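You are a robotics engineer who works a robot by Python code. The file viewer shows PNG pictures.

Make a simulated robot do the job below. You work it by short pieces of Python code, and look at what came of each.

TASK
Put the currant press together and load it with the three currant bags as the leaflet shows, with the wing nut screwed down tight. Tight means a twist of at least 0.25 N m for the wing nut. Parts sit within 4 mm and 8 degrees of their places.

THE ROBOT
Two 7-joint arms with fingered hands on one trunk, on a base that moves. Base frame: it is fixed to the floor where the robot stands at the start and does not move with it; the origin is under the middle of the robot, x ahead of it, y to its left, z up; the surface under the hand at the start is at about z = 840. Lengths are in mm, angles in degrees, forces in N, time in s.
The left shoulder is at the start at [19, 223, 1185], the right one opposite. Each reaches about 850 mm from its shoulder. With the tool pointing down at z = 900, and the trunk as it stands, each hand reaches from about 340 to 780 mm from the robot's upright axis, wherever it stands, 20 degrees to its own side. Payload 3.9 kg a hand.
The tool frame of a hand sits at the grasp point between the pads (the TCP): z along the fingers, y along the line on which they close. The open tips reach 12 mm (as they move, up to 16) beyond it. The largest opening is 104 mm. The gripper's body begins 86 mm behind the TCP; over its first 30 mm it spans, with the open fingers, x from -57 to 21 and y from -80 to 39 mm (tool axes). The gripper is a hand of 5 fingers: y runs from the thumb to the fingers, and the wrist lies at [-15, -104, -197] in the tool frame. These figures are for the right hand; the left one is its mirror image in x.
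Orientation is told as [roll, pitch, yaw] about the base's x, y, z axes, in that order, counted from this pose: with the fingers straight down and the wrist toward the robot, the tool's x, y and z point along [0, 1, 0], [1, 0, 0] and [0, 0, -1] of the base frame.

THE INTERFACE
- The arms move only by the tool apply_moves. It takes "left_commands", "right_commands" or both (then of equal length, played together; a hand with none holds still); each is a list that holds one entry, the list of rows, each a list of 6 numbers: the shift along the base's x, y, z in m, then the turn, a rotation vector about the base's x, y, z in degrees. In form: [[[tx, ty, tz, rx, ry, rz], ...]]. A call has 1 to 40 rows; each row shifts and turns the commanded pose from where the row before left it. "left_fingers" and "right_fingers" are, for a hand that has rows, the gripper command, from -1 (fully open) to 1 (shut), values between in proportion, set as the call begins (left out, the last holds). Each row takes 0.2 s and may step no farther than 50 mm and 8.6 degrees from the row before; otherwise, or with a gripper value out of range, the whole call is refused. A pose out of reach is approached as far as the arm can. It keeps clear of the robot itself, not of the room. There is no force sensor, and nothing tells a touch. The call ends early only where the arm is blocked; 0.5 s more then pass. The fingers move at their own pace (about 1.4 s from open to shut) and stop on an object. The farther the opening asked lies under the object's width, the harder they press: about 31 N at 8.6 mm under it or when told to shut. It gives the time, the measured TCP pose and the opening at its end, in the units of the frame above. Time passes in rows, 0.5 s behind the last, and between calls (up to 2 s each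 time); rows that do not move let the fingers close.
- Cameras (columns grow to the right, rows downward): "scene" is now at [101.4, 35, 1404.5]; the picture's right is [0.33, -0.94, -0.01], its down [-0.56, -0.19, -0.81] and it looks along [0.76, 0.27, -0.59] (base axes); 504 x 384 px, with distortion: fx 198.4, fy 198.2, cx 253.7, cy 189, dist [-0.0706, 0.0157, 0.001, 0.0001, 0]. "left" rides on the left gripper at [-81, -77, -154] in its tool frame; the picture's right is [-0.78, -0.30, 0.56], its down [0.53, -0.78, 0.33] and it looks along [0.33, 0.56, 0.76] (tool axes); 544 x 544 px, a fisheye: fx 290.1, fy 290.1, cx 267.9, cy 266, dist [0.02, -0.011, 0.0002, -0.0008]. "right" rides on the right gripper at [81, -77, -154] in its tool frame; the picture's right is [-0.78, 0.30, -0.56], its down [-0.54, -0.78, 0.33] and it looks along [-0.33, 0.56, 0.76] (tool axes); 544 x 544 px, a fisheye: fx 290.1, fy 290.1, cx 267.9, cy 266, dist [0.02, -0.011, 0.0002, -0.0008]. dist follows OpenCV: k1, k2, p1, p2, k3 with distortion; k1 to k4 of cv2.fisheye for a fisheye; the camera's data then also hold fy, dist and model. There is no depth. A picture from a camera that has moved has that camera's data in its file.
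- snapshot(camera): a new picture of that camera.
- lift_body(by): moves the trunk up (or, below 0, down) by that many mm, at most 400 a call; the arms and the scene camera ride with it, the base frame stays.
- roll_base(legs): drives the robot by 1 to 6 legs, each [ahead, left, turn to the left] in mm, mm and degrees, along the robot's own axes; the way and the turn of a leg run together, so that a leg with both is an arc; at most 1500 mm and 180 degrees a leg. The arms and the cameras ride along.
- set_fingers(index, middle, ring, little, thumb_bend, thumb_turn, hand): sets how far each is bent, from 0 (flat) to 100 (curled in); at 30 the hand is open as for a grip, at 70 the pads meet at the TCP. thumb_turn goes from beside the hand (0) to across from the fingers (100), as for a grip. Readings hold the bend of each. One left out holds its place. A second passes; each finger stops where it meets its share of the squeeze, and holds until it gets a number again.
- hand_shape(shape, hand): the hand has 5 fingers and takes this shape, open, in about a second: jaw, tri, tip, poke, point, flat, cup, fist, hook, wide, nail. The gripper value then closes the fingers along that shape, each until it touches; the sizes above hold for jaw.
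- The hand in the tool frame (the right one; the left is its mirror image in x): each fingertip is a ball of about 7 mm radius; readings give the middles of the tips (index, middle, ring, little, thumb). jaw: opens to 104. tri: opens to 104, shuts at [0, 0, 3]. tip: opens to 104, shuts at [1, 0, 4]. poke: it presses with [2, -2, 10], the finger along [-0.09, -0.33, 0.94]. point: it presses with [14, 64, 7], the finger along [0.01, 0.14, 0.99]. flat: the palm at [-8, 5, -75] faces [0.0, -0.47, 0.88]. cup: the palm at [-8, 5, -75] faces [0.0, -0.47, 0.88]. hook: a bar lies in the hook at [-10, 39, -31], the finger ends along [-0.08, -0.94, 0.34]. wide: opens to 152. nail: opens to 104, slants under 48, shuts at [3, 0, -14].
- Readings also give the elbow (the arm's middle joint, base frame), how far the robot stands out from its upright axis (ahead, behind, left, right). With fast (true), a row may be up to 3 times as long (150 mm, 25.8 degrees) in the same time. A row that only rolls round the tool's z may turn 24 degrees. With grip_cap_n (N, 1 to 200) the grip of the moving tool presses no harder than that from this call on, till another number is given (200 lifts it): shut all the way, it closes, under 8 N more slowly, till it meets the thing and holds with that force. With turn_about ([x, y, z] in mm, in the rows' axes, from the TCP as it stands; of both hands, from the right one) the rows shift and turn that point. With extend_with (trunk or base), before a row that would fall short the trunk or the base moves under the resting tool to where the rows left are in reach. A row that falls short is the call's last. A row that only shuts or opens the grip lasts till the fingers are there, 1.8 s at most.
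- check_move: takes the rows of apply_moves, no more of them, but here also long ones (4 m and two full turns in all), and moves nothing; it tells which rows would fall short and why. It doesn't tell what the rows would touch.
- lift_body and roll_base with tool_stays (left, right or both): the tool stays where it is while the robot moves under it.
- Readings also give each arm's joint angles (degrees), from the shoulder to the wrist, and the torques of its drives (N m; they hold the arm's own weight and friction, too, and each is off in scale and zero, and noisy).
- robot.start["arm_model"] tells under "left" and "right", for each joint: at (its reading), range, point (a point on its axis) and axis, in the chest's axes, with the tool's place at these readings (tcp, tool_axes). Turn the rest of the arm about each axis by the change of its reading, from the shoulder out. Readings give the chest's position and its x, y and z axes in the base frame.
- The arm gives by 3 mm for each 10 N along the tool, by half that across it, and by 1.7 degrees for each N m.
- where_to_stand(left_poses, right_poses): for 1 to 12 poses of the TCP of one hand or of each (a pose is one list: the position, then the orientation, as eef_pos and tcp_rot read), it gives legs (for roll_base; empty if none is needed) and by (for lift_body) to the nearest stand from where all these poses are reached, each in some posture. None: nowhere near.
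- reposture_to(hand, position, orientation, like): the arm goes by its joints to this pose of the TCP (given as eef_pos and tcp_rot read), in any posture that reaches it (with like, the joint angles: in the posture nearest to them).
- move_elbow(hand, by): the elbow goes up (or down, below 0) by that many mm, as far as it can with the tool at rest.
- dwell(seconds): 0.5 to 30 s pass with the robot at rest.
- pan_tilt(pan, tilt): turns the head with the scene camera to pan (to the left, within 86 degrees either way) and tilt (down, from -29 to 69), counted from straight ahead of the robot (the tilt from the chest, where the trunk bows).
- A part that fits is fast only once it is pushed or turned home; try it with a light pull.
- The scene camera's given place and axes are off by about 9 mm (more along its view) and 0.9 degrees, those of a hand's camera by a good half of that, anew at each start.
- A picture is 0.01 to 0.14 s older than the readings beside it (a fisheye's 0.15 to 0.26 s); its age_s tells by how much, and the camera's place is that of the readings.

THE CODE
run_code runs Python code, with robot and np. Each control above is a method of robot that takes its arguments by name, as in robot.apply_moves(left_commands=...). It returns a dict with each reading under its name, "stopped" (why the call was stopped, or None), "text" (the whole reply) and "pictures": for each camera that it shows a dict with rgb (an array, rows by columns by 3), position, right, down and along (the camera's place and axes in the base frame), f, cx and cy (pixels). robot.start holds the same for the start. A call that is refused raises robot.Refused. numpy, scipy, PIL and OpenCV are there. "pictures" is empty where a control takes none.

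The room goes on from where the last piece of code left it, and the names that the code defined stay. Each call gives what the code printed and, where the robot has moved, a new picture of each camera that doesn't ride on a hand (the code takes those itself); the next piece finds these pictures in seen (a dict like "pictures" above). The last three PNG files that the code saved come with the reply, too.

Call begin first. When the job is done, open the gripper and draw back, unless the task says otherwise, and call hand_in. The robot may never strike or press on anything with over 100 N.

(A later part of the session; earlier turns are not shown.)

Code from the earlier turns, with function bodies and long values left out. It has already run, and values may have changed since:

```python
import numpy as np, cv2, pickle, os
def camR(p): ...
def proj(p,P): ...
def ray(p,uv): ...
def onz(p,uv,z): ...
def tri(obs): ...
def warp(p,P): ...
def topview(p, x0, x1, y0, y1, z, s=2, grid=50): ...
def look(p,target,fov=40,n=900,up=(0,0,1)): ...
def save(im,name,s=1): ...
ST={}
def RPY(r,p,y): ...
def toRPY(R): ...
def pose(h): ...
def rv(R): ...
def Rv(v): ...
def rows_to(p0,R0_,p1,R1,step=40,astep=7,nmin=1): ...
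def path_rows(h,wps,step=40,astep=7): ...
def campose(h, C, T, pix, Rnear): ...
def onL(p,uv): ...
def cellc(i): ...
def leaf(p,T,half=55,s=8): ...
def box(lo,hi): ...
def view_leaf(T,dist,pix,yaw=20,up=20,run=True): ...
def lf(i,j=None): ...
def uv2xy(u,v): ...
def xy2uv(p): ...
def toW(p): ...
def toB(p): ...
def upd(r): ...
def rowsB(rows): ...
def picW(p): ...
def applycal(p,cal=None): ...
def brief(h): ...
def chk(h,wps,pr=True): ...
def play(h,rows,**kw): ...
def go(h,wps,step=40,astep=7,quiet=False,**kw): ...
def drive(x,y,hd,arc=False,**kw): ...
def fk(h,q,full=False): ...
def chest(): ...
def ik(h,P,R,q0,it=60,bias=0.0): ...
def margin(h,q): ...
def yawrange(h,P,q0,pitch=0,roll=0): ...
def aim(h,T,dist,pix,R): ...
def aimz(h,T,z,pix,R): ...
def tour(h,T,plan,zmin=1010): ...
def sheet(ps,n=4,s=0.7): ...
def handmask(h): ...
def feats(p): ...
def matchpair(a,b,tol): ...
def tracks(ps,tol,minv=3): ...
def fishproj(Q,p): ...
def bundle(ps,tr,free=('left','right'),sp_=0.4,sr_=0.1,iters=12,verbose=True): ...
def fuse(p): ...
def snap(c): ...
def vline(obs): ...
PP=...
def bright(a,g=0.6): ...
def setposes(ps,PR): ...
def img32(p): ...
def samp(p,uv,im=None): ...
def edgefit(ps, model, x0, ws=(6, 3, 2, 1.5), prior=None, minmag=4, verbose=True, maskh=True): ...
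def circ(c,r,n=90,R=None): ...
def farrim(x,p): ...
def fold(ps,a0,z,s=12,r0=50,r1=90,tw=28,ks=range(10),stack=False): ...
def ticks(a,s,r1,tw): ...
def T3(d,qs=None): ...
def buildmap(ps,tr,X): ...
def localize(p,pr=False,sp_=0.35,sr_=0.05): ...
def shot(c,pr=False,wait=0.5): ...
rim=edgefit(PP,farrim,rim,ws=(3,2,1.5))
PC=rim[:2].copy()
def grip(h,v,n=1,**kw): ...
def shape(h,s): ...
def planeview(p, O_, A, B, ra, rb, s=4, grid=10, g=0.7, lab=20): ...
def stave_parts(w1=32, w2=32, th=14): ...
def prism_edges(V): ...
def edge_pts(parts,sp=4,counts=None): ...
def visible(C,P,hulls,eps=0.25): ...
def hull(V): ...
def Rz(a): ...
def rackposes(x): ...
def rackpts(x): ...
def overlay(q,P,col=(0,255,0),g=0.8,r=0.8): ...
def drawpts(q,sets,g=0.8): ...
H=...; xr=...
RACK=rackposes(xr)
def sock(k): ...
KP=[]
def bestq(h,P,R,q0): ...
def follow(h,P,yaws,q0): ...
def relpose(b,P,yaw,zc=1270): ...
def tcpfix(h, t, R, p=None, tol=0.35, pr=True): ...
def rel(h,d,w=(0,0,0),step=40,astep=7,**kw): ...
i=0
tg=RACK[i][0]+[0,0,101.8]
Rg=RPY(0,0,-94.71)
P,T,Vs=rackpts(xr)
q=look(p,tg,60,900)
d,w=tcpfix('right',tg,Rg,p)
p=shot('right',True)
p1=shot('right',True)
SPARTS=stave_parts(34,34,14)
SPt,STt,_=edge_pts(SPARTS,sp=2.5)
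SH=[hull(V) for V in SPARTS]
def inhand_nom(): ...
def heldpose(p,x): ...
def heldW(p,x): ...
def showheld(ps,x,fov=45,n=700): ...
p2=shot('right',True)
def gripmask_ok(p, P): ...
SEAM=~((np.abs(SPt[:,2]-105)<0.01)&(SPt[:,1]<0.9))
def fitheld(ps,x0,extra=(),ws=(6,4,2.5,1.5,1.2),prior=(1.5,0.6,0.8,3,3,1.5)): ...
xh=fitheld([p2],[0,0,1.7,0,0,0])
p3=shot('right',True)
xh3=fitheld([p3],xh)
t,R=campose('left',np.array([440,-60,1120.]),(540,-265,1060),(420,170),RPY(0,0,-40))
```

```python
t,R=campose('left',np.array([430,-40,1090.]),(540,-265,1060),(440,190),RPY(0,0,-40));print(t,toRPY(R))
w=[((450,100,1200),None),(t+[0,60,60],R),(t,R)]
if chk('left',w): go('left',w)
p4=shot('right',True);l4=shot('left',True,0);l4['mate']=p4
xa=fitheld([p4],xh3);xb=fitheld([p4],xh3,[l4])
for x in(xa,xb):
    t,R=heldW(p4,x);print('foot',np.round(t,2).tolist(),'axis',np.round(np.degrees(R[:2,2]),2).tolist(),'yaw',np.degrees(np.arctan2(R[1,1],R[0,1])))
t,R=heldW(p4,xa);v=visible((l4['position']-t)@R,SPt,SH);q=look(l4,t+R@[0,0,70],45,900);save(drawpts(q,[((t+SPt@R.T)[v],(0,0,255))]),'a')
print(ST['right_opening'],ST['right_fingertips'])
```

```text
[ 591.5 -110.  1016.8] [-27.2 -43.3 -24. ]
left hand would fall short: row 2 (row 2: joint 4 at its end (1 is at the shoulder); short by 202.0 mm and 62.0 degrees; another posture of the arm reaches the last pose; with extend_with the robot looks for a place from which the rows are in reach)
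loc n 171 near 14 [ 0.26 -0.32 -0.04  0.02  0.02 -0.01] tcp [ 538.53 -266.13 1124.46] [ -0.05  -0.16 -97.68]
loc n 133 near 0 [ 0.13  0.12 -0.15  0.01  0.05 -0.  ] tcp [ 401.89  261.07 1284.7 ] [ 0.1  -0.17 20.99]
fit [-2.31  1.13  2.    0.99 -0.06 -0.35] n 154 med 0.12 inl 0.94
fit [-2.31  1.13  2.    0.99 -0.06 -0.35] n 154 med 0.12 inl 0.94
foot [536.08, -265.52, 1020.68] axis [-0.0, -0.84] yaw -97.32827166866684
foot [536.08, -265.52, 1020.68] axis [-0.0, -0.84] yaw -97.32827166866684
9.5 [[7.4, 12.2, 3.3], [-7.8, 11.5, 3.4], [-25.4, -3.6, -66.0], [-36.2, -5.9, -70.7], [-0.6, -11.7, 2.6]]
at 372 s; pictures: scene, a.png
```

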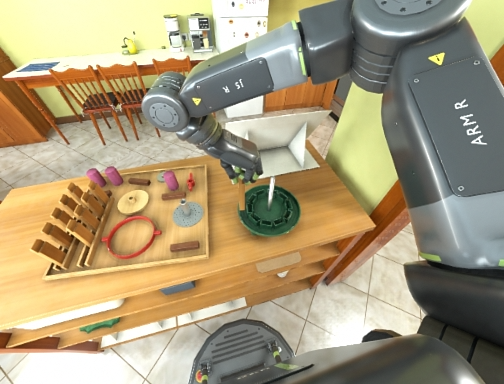

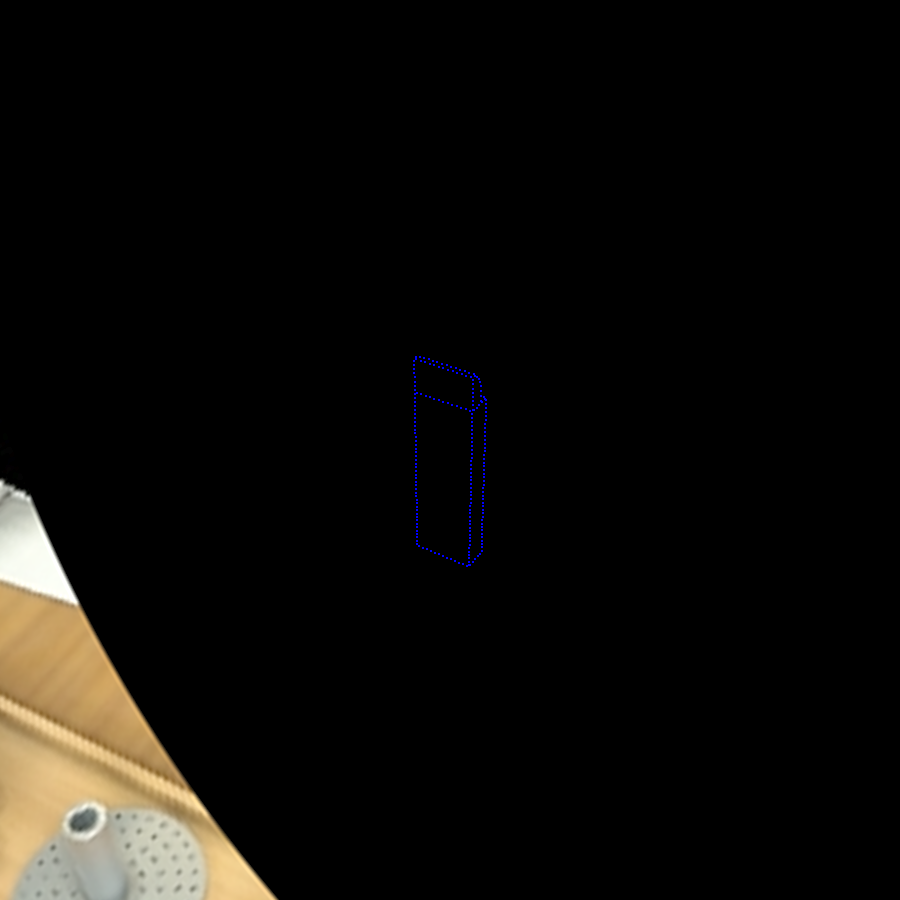

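```python
LOBS=(np.array([620,-10,1000.]),RPY(0,0,-70))
w=[((520,150,1150),RPY(0,0,-20)),((600,40,1050),RPY(0,0,-60)),LOBS]
if chk('left',w): go('left',w)
p4=shot('right',True);l4=shot('left',True,0);l4['mate']=p4
xa=fitheld([p4],xh3);xb=fitheld([p4],xh3,[l4])
for x in(xa,xb):
    t,R=heldW(p4,x);print('foot',np.round(t,2).tolist(),'axis',np.round(np.degrees(R[:2,2]),2).tolist(),'yaw',np.degrees(np.arctan2(R[1,1],R[0,1])))
t,R=heldW(p4,xa);v=visible((l4['position']-t)@R,SPt,SH);q=look(l4,t+R@[0,0,70],35,900);save(drawpts(q,[((t+SPt@R.T)[v],(0,0,255))]),'a')
print(ST['right_opening'],ST['right_fingertips'])
```

```text
left t=376 pos [ 622.   -12.3 1002.6] rot [  0.   -0.3 -69.9] open 0.0 q [ 57  41 -53  91  85 -71 -33] elb [ 353  261 1143] stop None
loc n 161 near 15 [ 0.26 -0.29 -0.1   0.02 -0.01  0.02] tcp [ 539.28 -265.83 1124.7 ] [ -0.09  -0.15 -97.69]
loc n 82 near 10 [ 0.04  0.26  0.09  0.06 -0.05 -0.01] tcp [ 621.15  -11.35 1002.78] [  0.07  -0.13 -69.9 ]
fit [-2.01  0.75  1.63 -0.23  1.32  0.05] n 158 med 0.14 inl 0.96
fit [-1.26  0.07  0.69 -0.07  1.6  -0.46] n 227 med 0.15 inl 0.89
foot [539.19, -267.24, 1021.31] axis [-1.17, 0.54] yaw -97.74307091888846
foot [540.54, -266.45, 1022.24] axis [-1.47, 0.41] yaw -97.23254476711759
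10.5 [[8.4, 11.7, 3.1], [-8.1, 12.6, 3.1], [-25.4, -3.6, -66.0], [-36.2, -5.9, -70.7], [-0.6, -11.7, 2.6]]
at 376 s; pictures: scene, a.png
```

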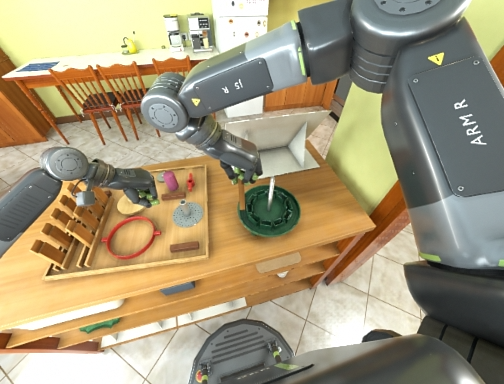

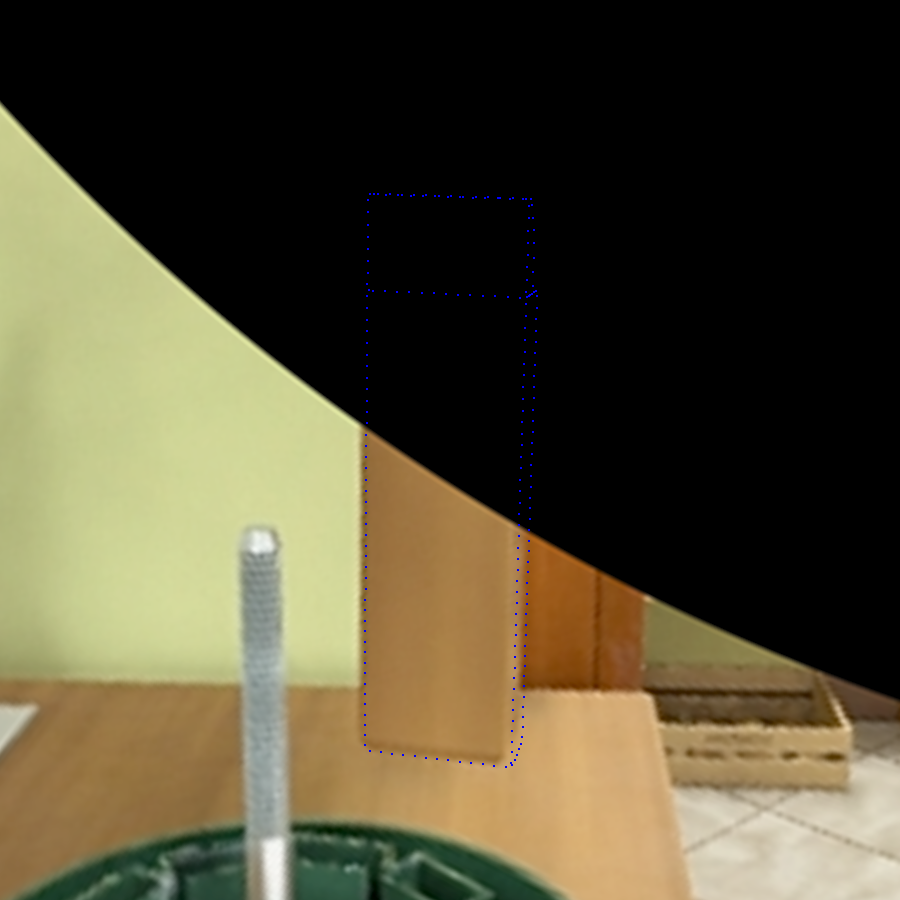

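```python
def heldtrace(x,n,dt=1.0):
    for k in range(n):
        p=shot('right',wait=dt);x=fitheld([p],x,ws=(5,3,1.5,1.2));t,R=heldpose(p,x)
        print('   t',ST['clock'],'foot in tool',np.round(t,2).tolist(),ST['right_opening'],np.array(ST['right_fingertips'])[[0,1,4]].tolist())
    return x,p
x,p=heldtrace(xb,5)
grip('right',1,grip_cap_n=200)
x,p=heldtrace(x,5)
```

```text
fit [-1.51  0.21  0.52 -0.39  1.21 -0.01] n 157 med 0.13 inl 0.96
   t 377.0 foot in tool [0.58, 0.87, 102.3] 10.5 [[8.4, 11.7, 3.1], [-8.1, 12.6, 3.1], [-0.6, -11.7, 2.6]]
fit [-1.44  0.15  0.58 -0.44  1.15  0.01] n 161 med 0.12 inl 0.95
   t 378.0 foot in tool [0.54, 0.9, 102.36] 10.5 [[8.4, 11.7, 3.1], [-8.1, 12.6, 3.1], [-0.6, -11.7, 2.6]]
fit [-1.4   0.1   0.57 -0.47  1.14 -0.04] n 159 med 0.13 inl 0.96
   t 379.0 foot in tool [0.56, 0.91, 102.35] 10.5 [[8.4, 11.7, 3.1], [-8.1, 12.6, 3.1], [-0.6, -11.7, 2.6]]
fit [-1.52  0.14  0.49 -0.51  1.06  0.08] n 159 med 0.13 inl 0.93
   t 380.0 foot in tool [0.3, 1.01, 102.27] 10.6 [[9.2, 11.8, 2.9], [-9.0, 11.5, 4.2], [-0.6, -11.7, 2.6]]
fit [-1.54  0.14  0.54 -0.7   0.83  0.25] n 162 med 0.15 inl 0.94
   t 381.0 foot in tool [-0.11, 1.36, 102.32] 10.6 [[9.2, 11.8, 2.9], [-9.0, 11.5, 4.2], [-0.6, -11.7, 2.6]]
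grip right 1 open 8.2 tips [[7.5, 11.1, 3.8], [-8.8, 11.3, 2.8], [-25.7, -5.0, -65.3], [-36.2, -5.9, -70.7], [-0.7, -11.8, 3.9]] [68.0, 68.0, 100.0, 100.0, 67.0, 100.0]
fit [-2.26 -0.11  0.45 -0.88 -0.28 -0.4 ] n 154 med 0.1 inl 0.95
   t 383.4 foot in tool [-2.74, 1.41, 102.24] 8.1 [[7.5, 11.1, 3.8], [-8.8, 11.3, 2.8], [0.4, -11.9, 2.7]]
fit [-2.03 -0.36  0.47 -1.04 -0.57 -0.04] n 160 med 0.12 inl 0.92
   t 384.4 foot in tool [-3.0, 1.43, 102.25] 8.1 [[7.5, 11.1, 3.8], [-8.8, 11.3, 2.8], [0.4, -11.9, 2.7]]
fit [-1.87 -0.54  0.43 -1.16 -0.67 -0.04] n 161 med 0.11 inl 0.94
   t 385.4 foot in tool [-3.01, 1.46, 102.2] 8.1 [[7.5, 11.1, 3.8], [-8.8, 11.3, 2.8], [0.4, -11.9, 2.7]]
fit [-1.29 -0.41  0.37 -0.61 -1.19  7.93] n 150 med 0.11 inl 0.95
   t 386.4 foot in tool [-3.4, 0.5, 102.15] 8.7 [[7.2, 11.4, 3.5], [-14.4, 8.5, 2.1], [1.6, -12.7, 3.7]]
fit [-1.22  0.47 -0.07  1.27  0.69  5.51] n 156 med 0.12 inl 0.96
   t 387.4 foot in tool [0.07, -1.65, 101.7] 8.5 [[6.5, 13.1, 4.5], [-12.1, 10.2, 2.9], [-0.3, -10.5, 2.2]]
at 387 s; pictures: scene
```

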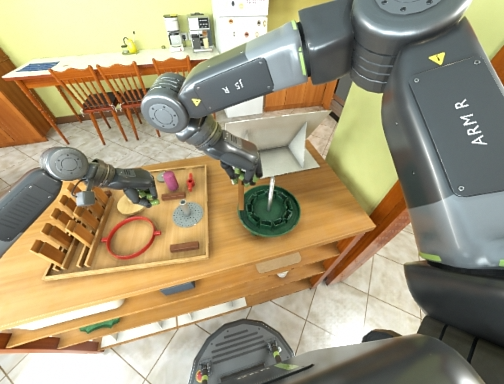

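```python
grip('right',1,grip_cap_n=7)
def heldtrace(x,n,dt=1.0):
    for k in range(n):
        p=shot('right',wait=dt);x=fitheld([p],x,ws=(7,5,3,1.5,1.2),prior=(2,1,1,4,4,6));t,R=heldpose(p,x)
        print('   t',ST['clock'],'foot in tool',np.round(t,2).tolist(),ST['right_opening'],np.array(ST['right_fingertips'])[[0,1,4]].tolist())
    return x,p
x,p=heldtrace(x,6)
save(showheld([p],x),'a',1.2)
```

```text
grip right 1 open 8.6 tips [[7.9, 11.0, 3.3], [-9.0, 13.9, 4.1], [-25.7, -5.0, -65.3], [-36.2, -5.9, -70.7], [-2.8, -10.5, 3.3]] [68.0, 64.0, 100.0, 100.0, 67.0, 100.0]
fit [-1.43  0.12  0.46  2.14  2.5  -5.78] n 149 med 0.1 inl 0.97
   t 389.1 foot in tool [2.68, -3.76, 102.1] 9.1 [[9.5, 11.5, 3.7], [-9.3, 12.3, 3.7], [-2.3, -11.7, 3.0]]
fit [-1.28 -0.15  0.58  1.45  1.41 -4.89] n 160 med 0.14 inl 0.94
   t 390.1 foot in tool [1.03, -2.74, 102.32] 10.2 [[9.5, 11.5, 3.7], [-9.3, 12.3, 3.7], [-1.3, -12.9, 2.6]]
fit [-0.86 -0.17  0.76  1.14  1.1  -2.75] n 165 med 0.13 inl 0.92
   t 391.1 foot in tool [0.99, -2.17, 102.53] 10.4 [[9.5, 11.5, 3.7], [-9.7, 12.8, 3.8], [0.3, -12.1, 3.3]]
fit [-0.87 -0.14  0.75  1.15  1.1  -2.77] n 160 med 0.12 inl 0.94
   t 392.1 foot in tool [0.98, -2.16, 102.51] 10.4 [[9.5, 11.5, 3.7], [-9.7, 12.8, 3.8], [0.3, -12.1, 3.3]]
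fit [-0.88 -0.1   0.74  1.19  1.11 -2.84] n 162 med 0.12 inl 0.94
   t 393.1 foot in tool [0.98, -2.2, 102.5] 10.4 [[9.5, 11.5, 3.7], [-9.7, 12.8, 3.8], [0.3, -12.1, 3.3]]
fit [-0.96 -0.05  0.92  1.19  1.12 -2.79] n 164 med 0.13 inl 0.93
   t 394.1 foot in tool [0.91, -2.14, 102.68] 10.7 [[9.8, 11.8, 2.1], [-9.0, 12.9, 3.0], [0.3, -12.1, 3.3]]
at 394 s; pictures: scene, a.png
```

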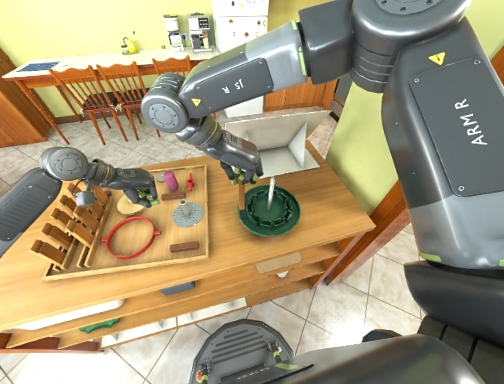

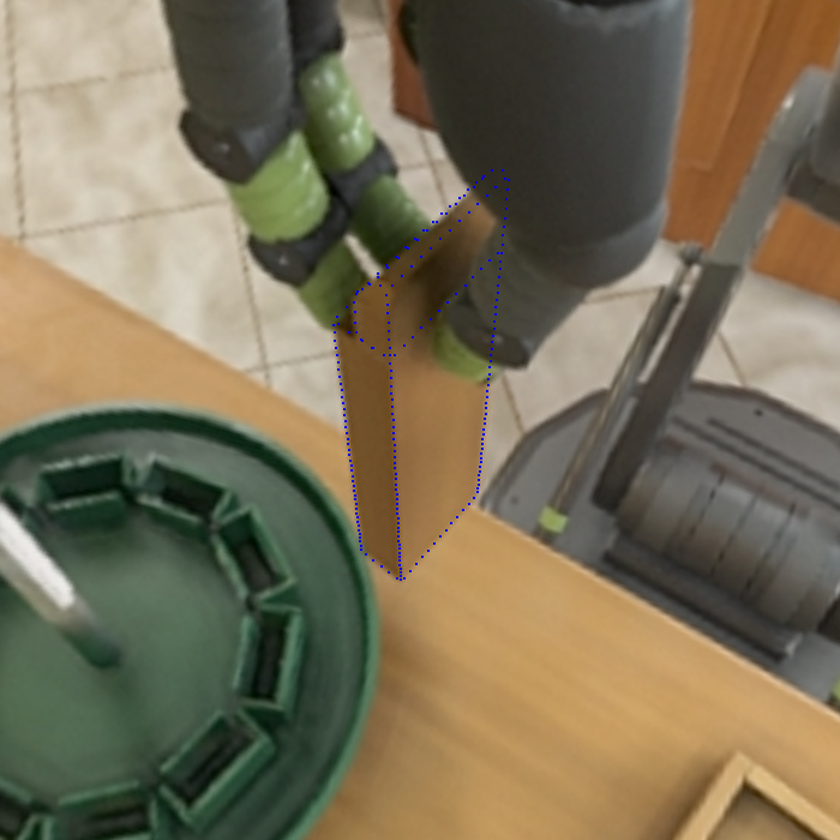

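```python
XH=x.copy()
def stave_target(k,z):
    c,a=sock(k);return np.r_[c[:2],z],Rz(a-90)
def tool_for(k,z,x):
    th,Rh=heldpose(None,x);t,Rs=stave_target(k,z);R=Rs@Rh.T;return t-R@th,R
def rimfit(ps,pr=True):
    def m(x,p):
        P,T=circ([x[0],x[1],rim[2]],rim[3],120);d=p['position'][:2]-PC
        far=((circ([0,0,0],1,120)[0][:,:2])@d)<(0.3*np.linalg.norm(d)) if np.linalg.norm(d)>110 else np.ones(len(P),bool)
        return P[far],T[far]
    return edgefit(ps,m,PC,ws=(3,2,1.2),verbose=pr)
def measure(k,z,useleft=True):
    global XH
    p=shot('right');ex=[]
    if useleft: l=shot('left',wait=0);l['mate']=p;ex=[l]
    XH=fitheld([p],XH,ex,ws=(6,4,2.5,1.5,1.2),prior=(1.5,0.6,0.8,4,4,5))
    c=rimfit([p],False)
    t,R=heldW(p,XH);tt,Rs=stave_target(k,z);e=Rs.T@(t-tt);w=Rs.T@rv(R@Rs.T)
    with np.printoptions(precision=2):print('   foot err (tang,rad,z)',e,'rot',w,'rim offset',c-PC)
    return p,ex,tt-t,rv(Rs@R.T),t
def correct(p,d,w,foot,**kw):
    # shift the foot by d and turn about it by w
    D=Rv(w);rel('right',foot+d+D@(p['tv']-foot)-p['tv'],w,**kw)
def showsock(k,ps,fov=28):
    c,a=sock(k);ims=[]
    loc=np.array([[x,y,0] for x in np.linspace(-20,20,21) for y in(-10.6,10.6)]+[[x,y,0] for y in np.linspace(-10.6,10.6,11) for x in(-20,20)])
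    S=np.r_[c[:2],898]+loc@Rz(a-90).T
    for p in ps:
        t,R=heldW(p if p['cam']=='right' else p['mate'],XH);v=visible((p['position']-t)@R,SPt,SH)
        q=look(p,np.r_[c[:2],915],fov*270/np.linalg.norm(p['position']-c),700);ims.append(drawpts(q,[((t+SPt@R.T)[v],(0,0,255)),(S,(255,0,0))],0.65))
    return sheet(ims,len(ims))
k=7
t,R=tool_for(k,907,XH)
w=[((530,-400,1125),R),(t+[0,0,115],R),(t,R)]
if chk('right',w):
    go('right',w,step=30)
    p,ex,d,w,ft=measure(k,907);correct(p,d,w,ft)
    p,ex,d,w,ft=measure(k,907);save(showsock(k,[p]+ex),'a',1.2)
```

```text
right t=397 pos [ 599.8 -443.7 1012.3] rot [  -1.2   -1.  -100.3] open 10.7 q [ 110   28 -131   91  -86   94  -25] elb [ 426 -530 1356] stop None
fit [ 0.35 -1.31 -0.5   1.27  3.24 -1.46] n 227 med 0.22 inl 0.85
   foot err (tang,rad,z) [-6.35 -2.74  2.92] rot [-0.16  1.93 -1.2 ] rim offset [-0.64  0.23]
fit [ 0.02 -1.35 -1.21  0.4   2.24 -1.75] n 240 med 0.21 inl 0.89
   foot err (tang,rad,z) [0.72 1.81 0.72] rot [ 1.05 -0.66  0.1 ] rim offset [-0.07 -0.24]
at 399 s; pictures: scene, a.png
```

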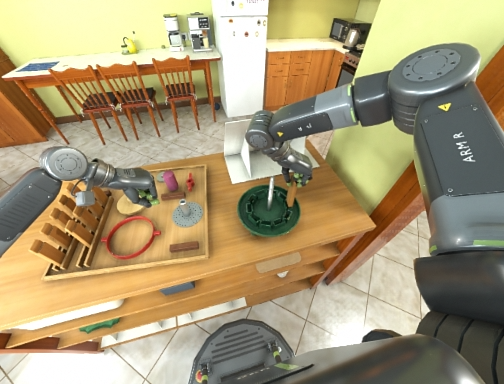

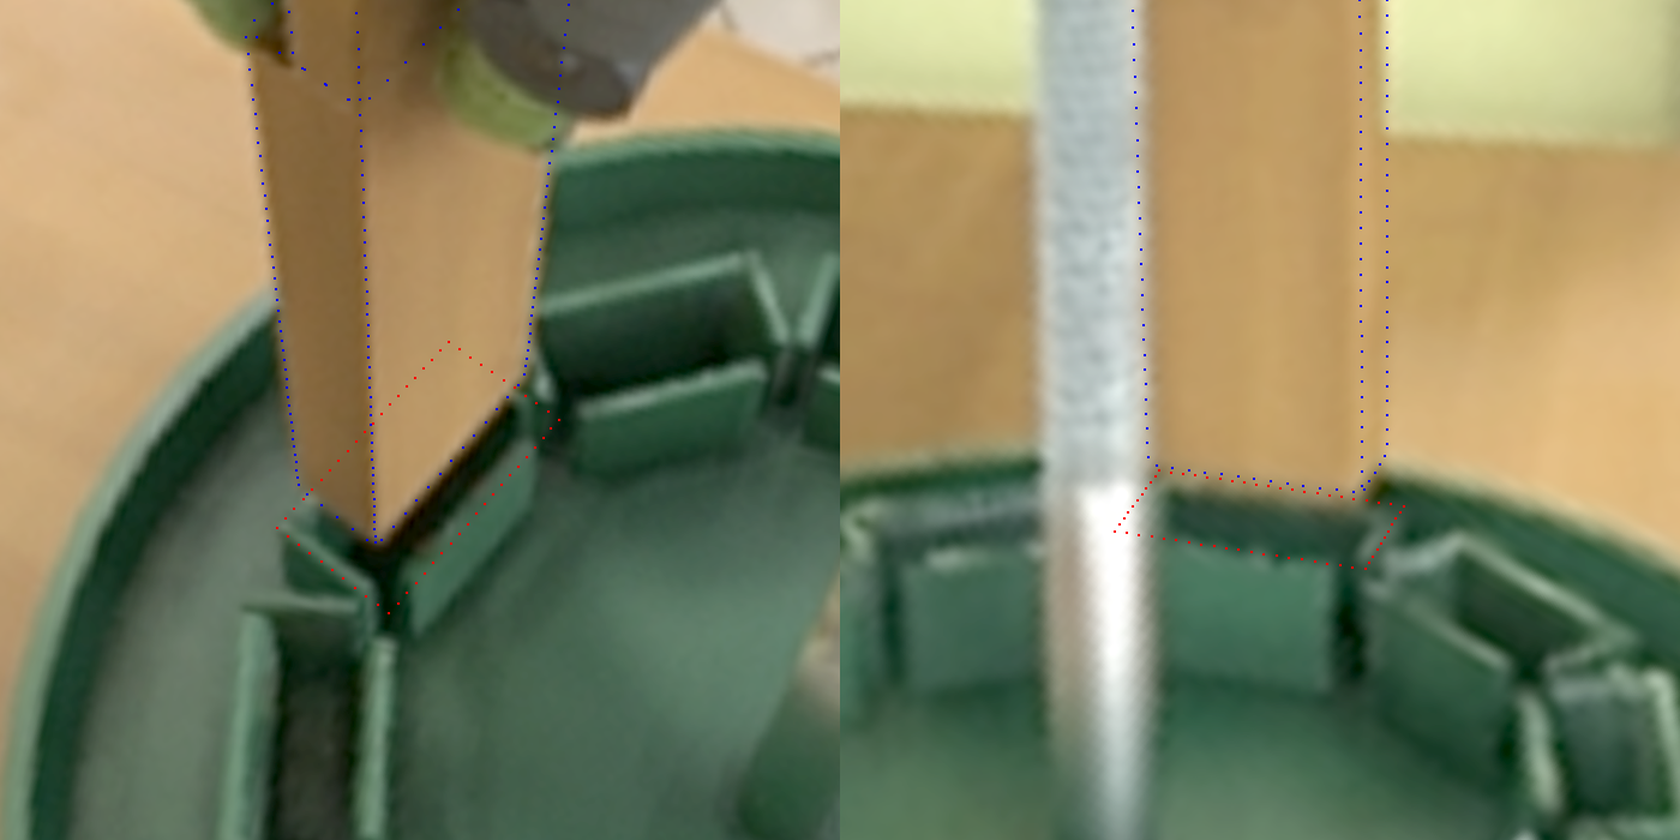

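```python
PLACED=[]
def occluders():
    cyl=np.vstack([circ([PC[0],PC[1],z],11,12)[0] for z in(872,1042)]);H=[hull(cyl)]
    for k in PLACED:
        t,R=stave_target(k,872);H.append(hull(t+box([-19,-9,0],[19,9,127])@R.T))
    return H
def incircle(p,P): return np.linalg.norm(proj(p,P)-[268,266],axis=1)<290
def fitheld(ps,x0,extra=(),ws=(6,4,2.5,1.5,1.2),prior=(1.5,0.6,0.8,3,3,1.5),verbose=True):
    x=np.array(x0,float);OC=occluders()
    def W(p,x): return heldW(p if p['cam']=='right' else p['mate'],x)
    VV={}
    for p in list(ps)+list(extra):
        t,R=W(p,x);P=t+SPt@R.T;v=visible((p['position']-t)@R,SPt,SH)&SEAM&visible(p['position'],P,OC,0)&incircle(p,P)
        if np.linalg.norm(t[:2]-PC)<100: v&=P[:,2]>900
        if p['cam']=='right': v&=gripmask_ok(p,P)
        else: v&=SPt[:,2]<85
        VV[p['id']]=v
    def mdl(x,p):
        t,R=W(p,x);v=VV[p['id']];return t+SPt[v]@R.T,STt[v]@R.T
    return edgefit(list(ps)+list(extra),mdl,x,ws=ws,prior=prior,maskh=False,verbose=verbose)
XH=np.array([-0.9,-0.1,0.7,*XH[3:]])
p,ex,d,w,ft=measure(k,907)
xr_=fitheld([p],[-0.9,-0.1,0.7,*XH[3:]]);print('right only foot',heldW(p,xr_)[0]-heldW(p,XH)[0])
correct(p,d+[0,0,-3],w,ft)
p,ex,d,w,ft=measure(k,904);save(showsock(k,[p]+ex),'a',1.2)
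```

```text
fit [ 0.05 -1.26 -1.07  0.43  2.23 -1.92] n 208 med 0.2 inl 0.86
   foot err (tang,rad,z) [0.61 2.39 0.35] rot [ 1.   -0.66  0.26] rim offset [-0.01 -0.2 ]
fit [-0.65 -0.57  0.2   0.58  2.29 -1.78] n 159 med 0.18 inl 0.92
right only foot [-0.7 -0.3 -1.2]
fit [ 0.55 -1.76 -1.52  0.19  1.99 -2.05] n 227 med 0.21 inl 0.88
   foot err (tang,rad,z) [ 0.66 -0.14  0.25] rot [ 0.29 -0.38  0.4 ] rim offset [-0.1   0.66]
at 400 s; pictures: scene, a.png
```

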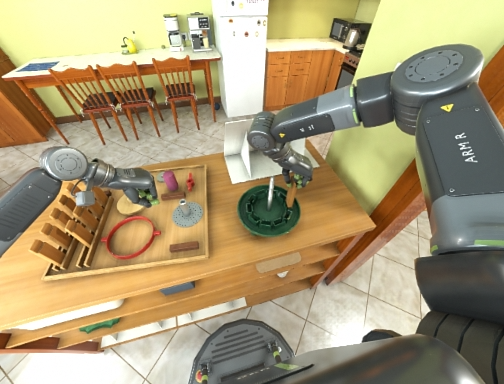

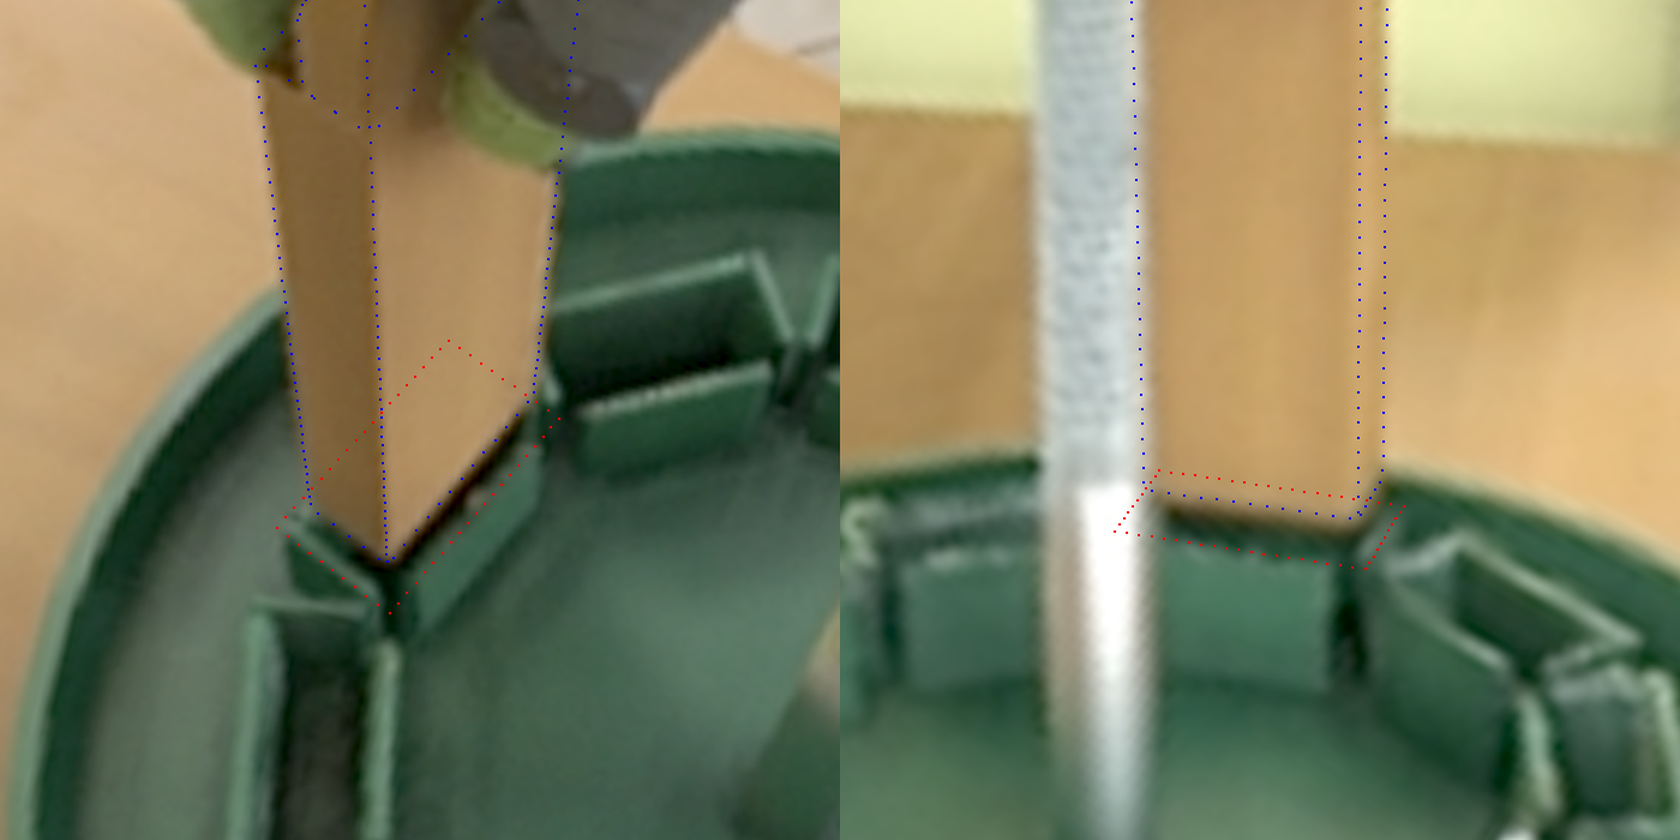

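```python
XH=fitheld([p],[-0.9,-0.1,0.7,*XH[3:]])
z0=heldW(p,XH)[0][2];print(z0)
rel('right',(0,0.4,-14),step=4)
p,ex,d,w,ft=measure(k,890,False);a=showsock(k,[p],45)
rel('right',(0,0,872.5-ft[2]),step=5)
p,ex,d,w,ft=measure(k,872,False);l=shot('left',wait=0);l['mate']=p
print(p['tv'],ST['right_opening'])
save(np.hstack([a,showsock(k,[p,l],45)]),'a',0.9)
```

```text
fit [-0.55 -0.6   0.29  0.56  2.21 -1.8 ] n 159 med 0.22 inl 0.93
902.4894734088926
fit [ 0.09 -1.06  0.63  2.29  4.34 -2.55] n 129 med 0.14 inl 0.95
   foot err (tang,rad,z) [-3.25 -2.83 -1.99] rot [-1.74  2.    0.86] rim offset [-0.11  0.05]
fit [ 0.1  -0.88  0.31  2.91  4.47 -2.71] n 115 med 0.18 inl 0.93
   foot err (tang,rad,z) [-3.47 -3.62  3.34] rot [-2.34  2.22  1.  ] rim offset [-0.44  0.02]
[ 596.5 -445.6  977.3] 10.6
at 404 s; pictures: scene, a.png
```

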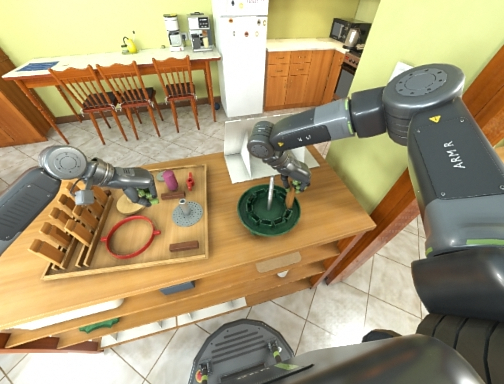

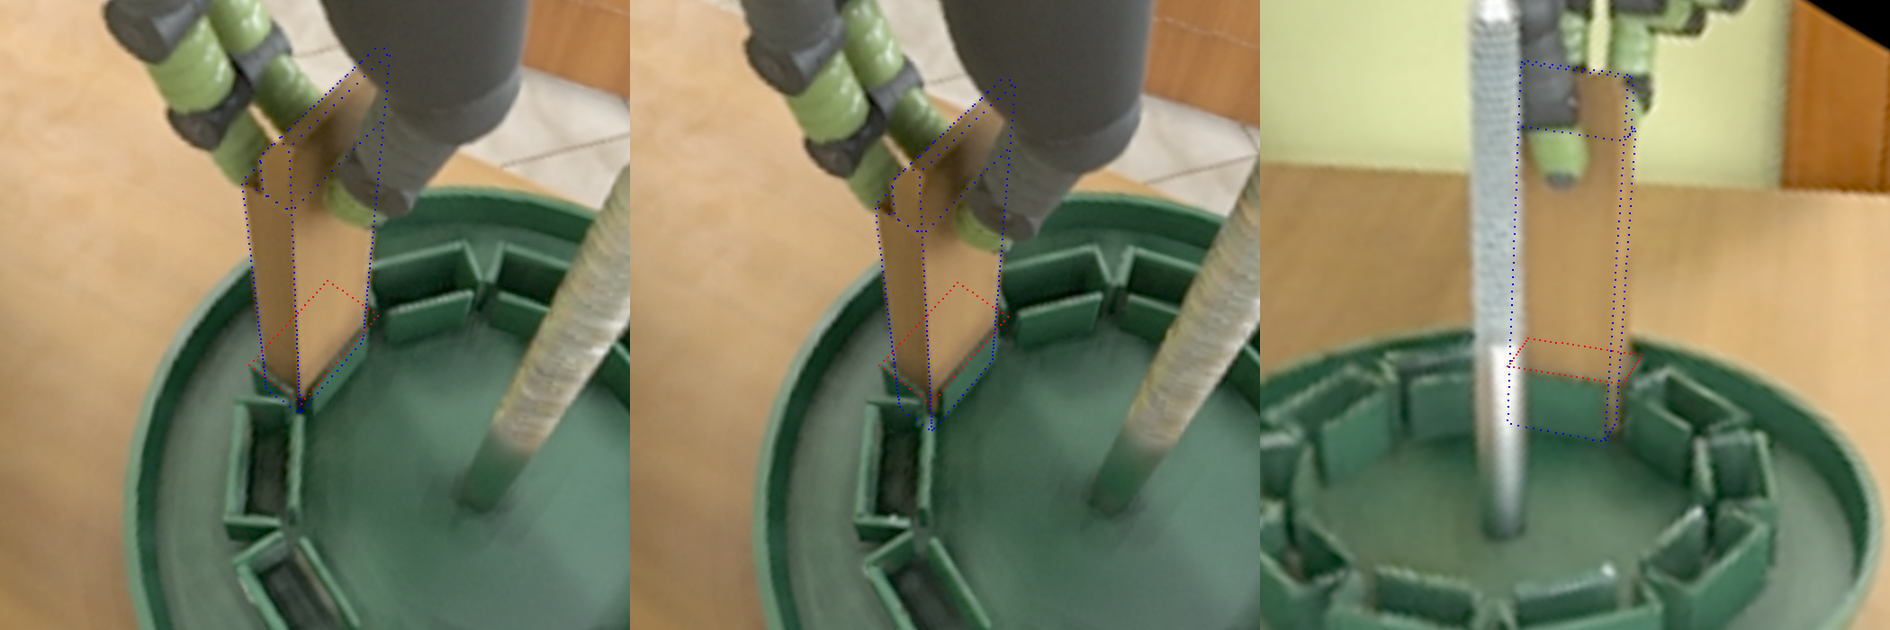

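```python
rel('right',(0,0,-5.5),step=2)
p5=shot('right',True)
grip('right',0.42)
rel('right',(0,0,45),step=15)
p=shot('right',True);l=shot('left',wait=0)
def fitplaced(k,ps,x0=np.zeros(6),pr=True):
    t0,R0_=stave_target(k,872);OC=[h for h,kk in zip(occluders(),[None]+PLACED) if kk!=k];VV={}
    def W(x): return t0+R0_@x[:3],R0_@Rv(x[3:])
    for p in ps:
        t,R=W(x0);P=t+SPt@R.T;v=visible((p['position']-t)@R,SPt,SH)&SEAM&visible(p['position'],P,OC,0)&incircle(p,P)&(P[:,2]>902)&gripmask_ok(p,P)
        VV[p['id']]=v
    def mdl(x,p):
        t,R=W(x);v=VV[p['id']];return t+SPt[v]@R.T,STt[v]@R.T
    return edgefit(ps,mdl,x0,ws=(4,2.5,1.5,1.2),prior=(0.5,0.5,5,2,2,1),maskh=False,verbose=pr)
def showplaced(ks,ps,fov=45,T=None,n=800):
    ims=[]
    for p in ps:
        sets=[];OC=[hull(stave_target(k,872)[0]+V@stave_target(k,872)[1].T) for k in PLACED for V in SPARTS]
        for k in ks:
            t,R=stave_target(k,872);P=t+SPt@R.T;sets.append((P[visible(p['position'],P,OC)&(P[:,2]>898)&SEAM],(0,0,255)))
        c=np.r_[PC,945] if T is None else T
        ims.append(drawpts(look(p,c,fov*270/np.linalg.norm(p['position']-c),n),sets,0.7))
    return sheet(ims,len(ims))
PLACED.append(7);fitplaced(7,[p,l]);fitplaced(7,[p]);save(showplaced([7],[p,l],40,np.r_[sock(7)[0][:2],945]),'a')
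```

```text
loc n 92 near 3 [ 0.33 -0.05  0.    0.    0.   -0.03] tcp [ 595.24 -445.2   970.59] [ -2.3   -0.57 -99.2 ]
grip right 0.42 open 30.5 tips [[9.1, 22.3, 3.4], [-9.4, 22.2, 2.7], [-25.0, -6.2, -57.1], [-37.1, -7.8, -63.2], [-0.1, -23.2, 3.3]] [58.0, 59.0, 96.0, 97.0, 58.0, 100.0]
loc n 92 near 6 [ 0.27 -0.05 -0.05  0.01  0.01 -0.09] tcp [ 595.11 -445.9  1016.13] [ -2.36  -0.56 -99.22]
fit [-0.04 -0.69  4.14 -0.04  0.31 -0.  ] n 189 med 0.21 inl 0.88
fit [ 0.08 -0.51  4.29  0.05  0.3  -0.07] n 128 med 0.14 inl 0.95
at 409 s; pictures: scene, a.png
```

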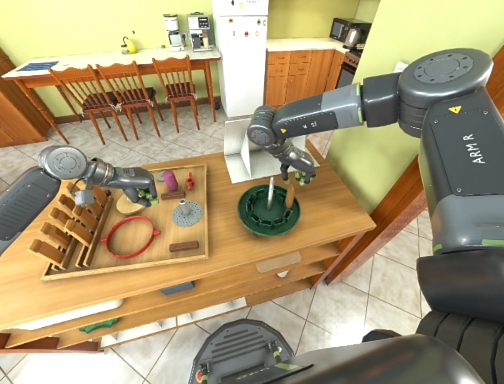

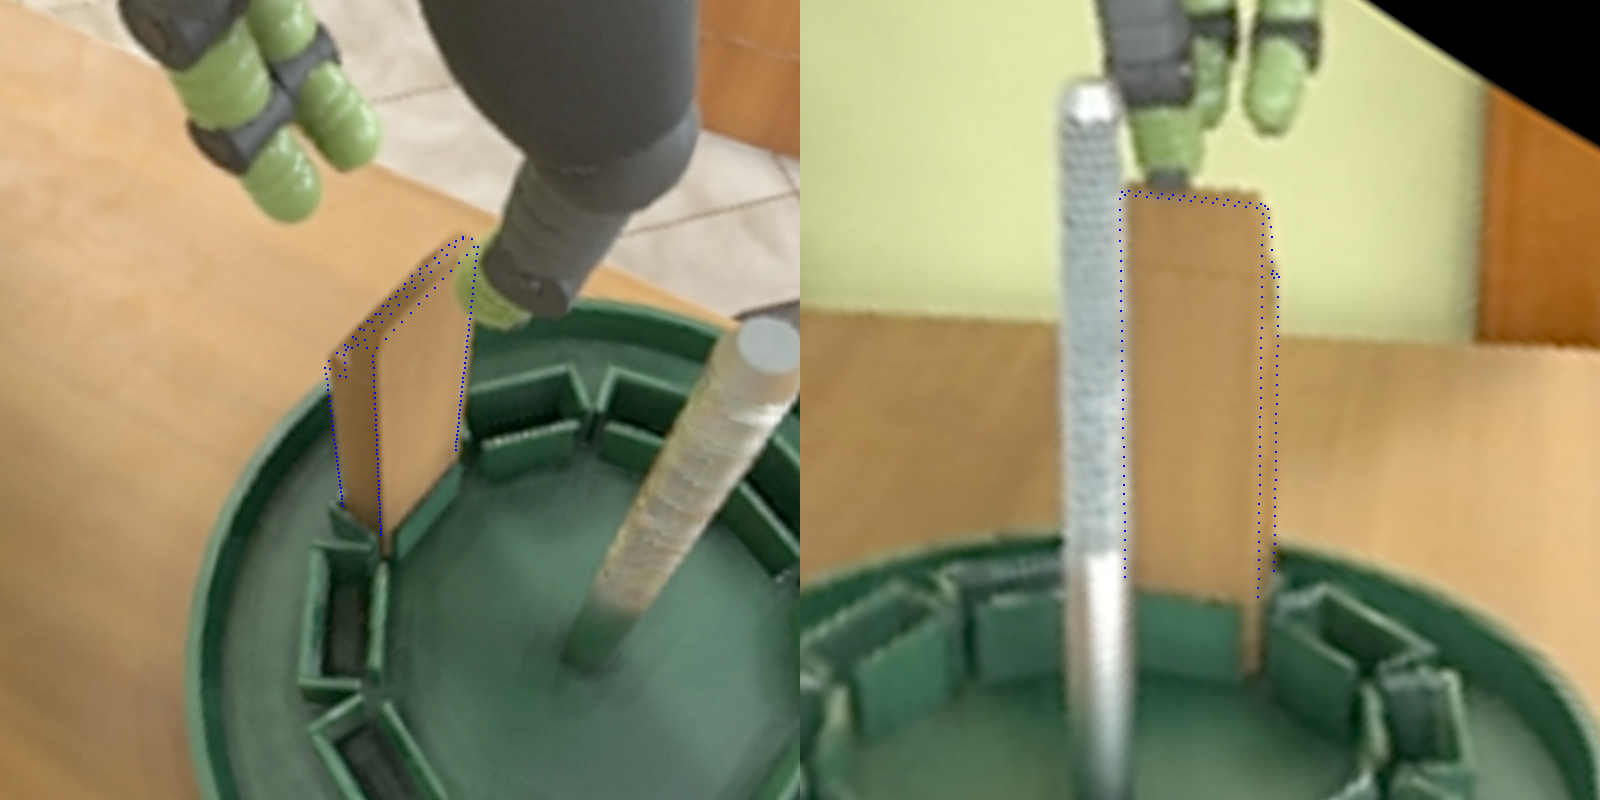

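```python
def wallbot(x,p):
    P=[];T=[]
    for k in range(10):
        c,a=sock(k);n=Rz(a)[:,0];tg_=Rz(a)[:,1]
        if (p['position'][:2]-c[:2])@n[:2]<-60:
            for s in np.linspace(-11,11,8): P.append(np.r_[PC,x[0]]+n*x[1]+tg_*s);T.append(tg_)
    return np.array(P),np.array(T)
print(edgefit(PP[-2:]+KP+[p,l],wallbot,[875,58.5],ws=(3,2,1.2),prior=(5,0.3),minmag=2))
c,a=sock(7)
save(np.hstack([np.array(planeview(q,np.r_[PC,0]+Rz(a)[:,0]*62,-Rz(a)[:,1],(0,0,-1),(-35,35),(-915,-860),11,5,0.6,5)) for q in(l,p)]),'a')
```

```text
fit [875.46  58.46] n 148 med 0.33 inl 0.86
[875.5  58.5]
at 409 s; pictures: a.png
```

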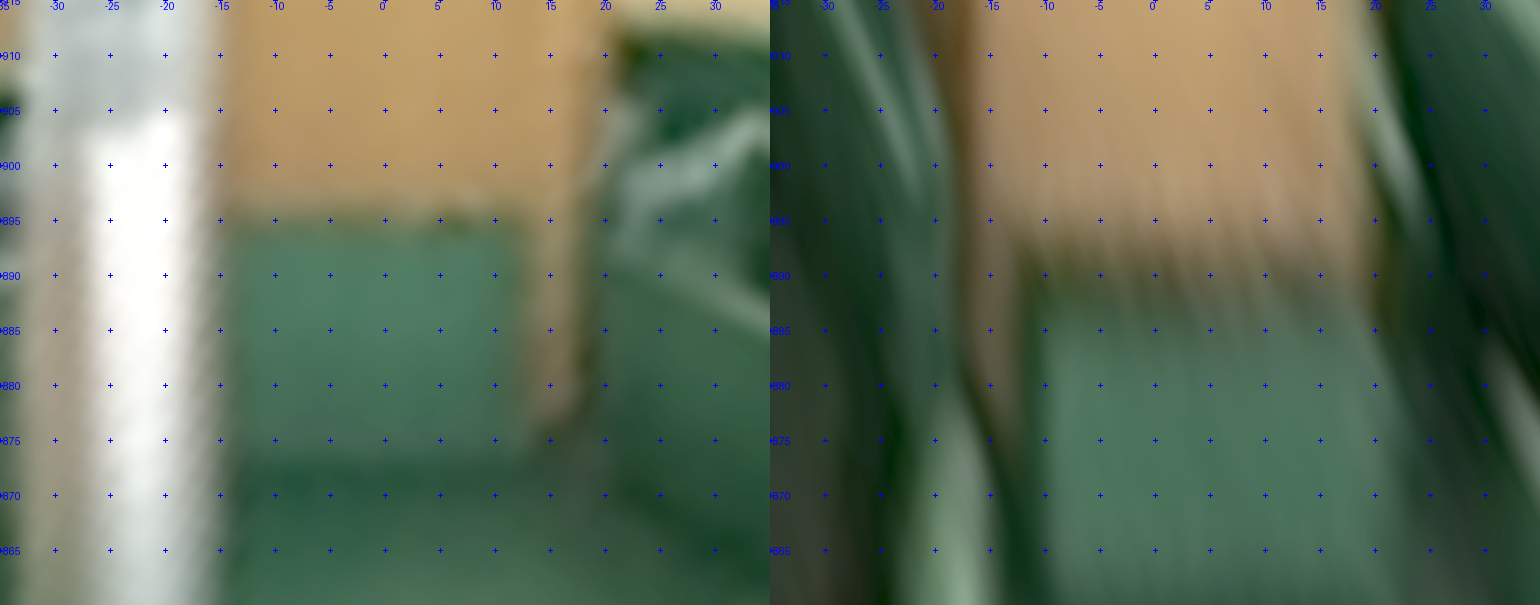

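```python
ZF=876.
def occluders():
    cyl=np.vstack([circ([PC[0],PC[1],z],11,12)[0] for z in(872,1042)]);H=[hull(cyl)]
    for k in PLACED:
        t,R=stave_target(k,ZF);H.append(hull(t+box([-19,-9,0],[19,9,127])@R.T))
    return H
def fitplaced(k,ps,x0=np.zeros(6),pr=True):
    t0,R0_=stave_target(k,ZF);OC=[h for h,kk in zip(occluders(),[None]+PLACED) if kk!=k];VV={}
    def W(x): return t0+R0_@x[:3],R0_@Rv(x[3:])
    for p in ps:
        t,R=W(x0);P=t+SPt@R.T;v=visible((p['position']-t)@R,SPt,SH)&SEAM&visible(p['position'],P,OC,0)&incircle(p,P)&(P[:,2]>902)&gripmask_ok(p,P)
        VV[p['id']]=v
    def mdl(x,p):
        t,R=W(x);v=VV[p['id']];return t+SPt[v]@R.T,STt[v]@R.T
    return edgefit(ps,mdl,x0,ws=(4,2.5,1.5,1.2),prior=(0.5,0.5,5,2,2,1),maskh=False,verbose=pr)
def showplaced(ks,ps,fov=45,T=None,n=800):
    ims=[]
    for p in ps:
        sets=[];OC=[hull(stave_target(k,ZF)[0]+V@stave_target(k,ZF)[1].T) for k in PLACED for V in SPARTS]
        for k in ks:
            t,R=stave_target(k,ZF);P=t+SPt@R.T;sets.append((P[visible(p['position'],P,OC)&(P[:,2]>898)&SEAM],(0,0,255)))
        c=np.r_[PC,945] if T is None else T
        ims.append(drawpts(look(p,c,fov*270/np.linalg.norm(p['position']-c),n),sets,0.7))
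    return sheet(ims,len(ims))
class Halt(Exception):pass
def sgo(h,w,**kw):
    if not chk(h,w): raise Halt('reach')
    r=go(h,w,quiet=True,**kw)
    if r['stopped']: raise Halt(r['stopped'])
    e=np.linalg.norm(pose(h)[0]-w[-1][0])
    if e>6: brief(h);raise Halt('short %.1f'%e)
STAGE=np.array([540,-265,1125.])
def inbase(b,P,yaw): return np.r_[np.array(b[:2])+Rz(b[2])[:2,:2]@np.array(P[:2]),P[2]],RPY(0,0,yaw+b[2])
CARRY=((420,-110,1135),-95)
def carry(): 
    sgo('right',[inbase(ST['robot x, y, heading'],*CARRY)])
def pick_stave(i,b):
    global XH
    drive(*b)
    tg=RACK[i][0]+[0,0,100.3];Rg=RPY(0,0,-94.71)
    if not chk('right',[(tg+[0,0,160],Rg),(tg,Rg),(tg+[0,0,160],Rg)]): raise Halt('reach')
    sgo('right',[(tg+[0,0,160],Rg),(tg+[0,0,48],Rg)])
    p=shot('right');d,w=tcpfix('right',tg,Rg,p);rel('right',d,w,step=15)
    p=shot('right');d,w=tcpfix('right',tg,Rg,p)
    if np.abs(d[:2]).max()>1.0 or d[2]<-1.5: rel('right',d*0.8)
    grip('right',1,grip_cap_n=7)
    p1=shot('right')
    if not 8<ST['right_opening']<16: raise Halt('opening')
    rel('right',(0,0,25),step=8);rel('right',(0,0,140),step=30)
    p2=shot('right');XH=np.array([0,0,p1['tv'][2]-RACK[i][0][2]-101.8,0,0,0])
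    XH=fitheld([p2],XH,ws=(7,5,3,1.5,1.2),prior=(1.5,0.6,0.5,4,4,5))
    return p1,p2
LPARK=((280,430,1280),20)
go('left',[((600,40,1150),RPY(0,0,-50)),inbase(ST['robot x, y, heading'],*LPARK)])
sgo('right',[((595,-446,1100),RPY(0,0,-98))]);carry()
p1,p2=pick_stave(1,(120,400,0))
save(showheld([p1,p2],XH),'a')
```

```text
left t=413 pos [ 400.4  263.7 1279.4] rot [-0.1  0.2 20.6] open 0.0 q [  78   98  -31  126   92 -103   46] elb [ 102  379 1293] stop None
base [118.3 402.4   0.6] stop None
fix [ -0.34   0.64 -47.12] [-0.09 -0.04 -0.03]
fix [ 1.02  0.48 -0.38] [-0.11 -0.06 -0.03]
grip right 1 open 11.4 tips [[9.4, 9.7, 4.4], [-8.7, 10.8, 4.1], [-25.5, -7.2, -54.8], [-36.4, -8.1, -62.5], [0.0, -16.9, 4.1]] [68.0, 68.0, 95.0, 96.0, 63.0, 100.0]
fit [-1.   -2.25  0.7  -0.14 -0.69 -2.9 ] n 136 med 0.16 inl 0.91
at 430 s; pictures: scene, a.png
```

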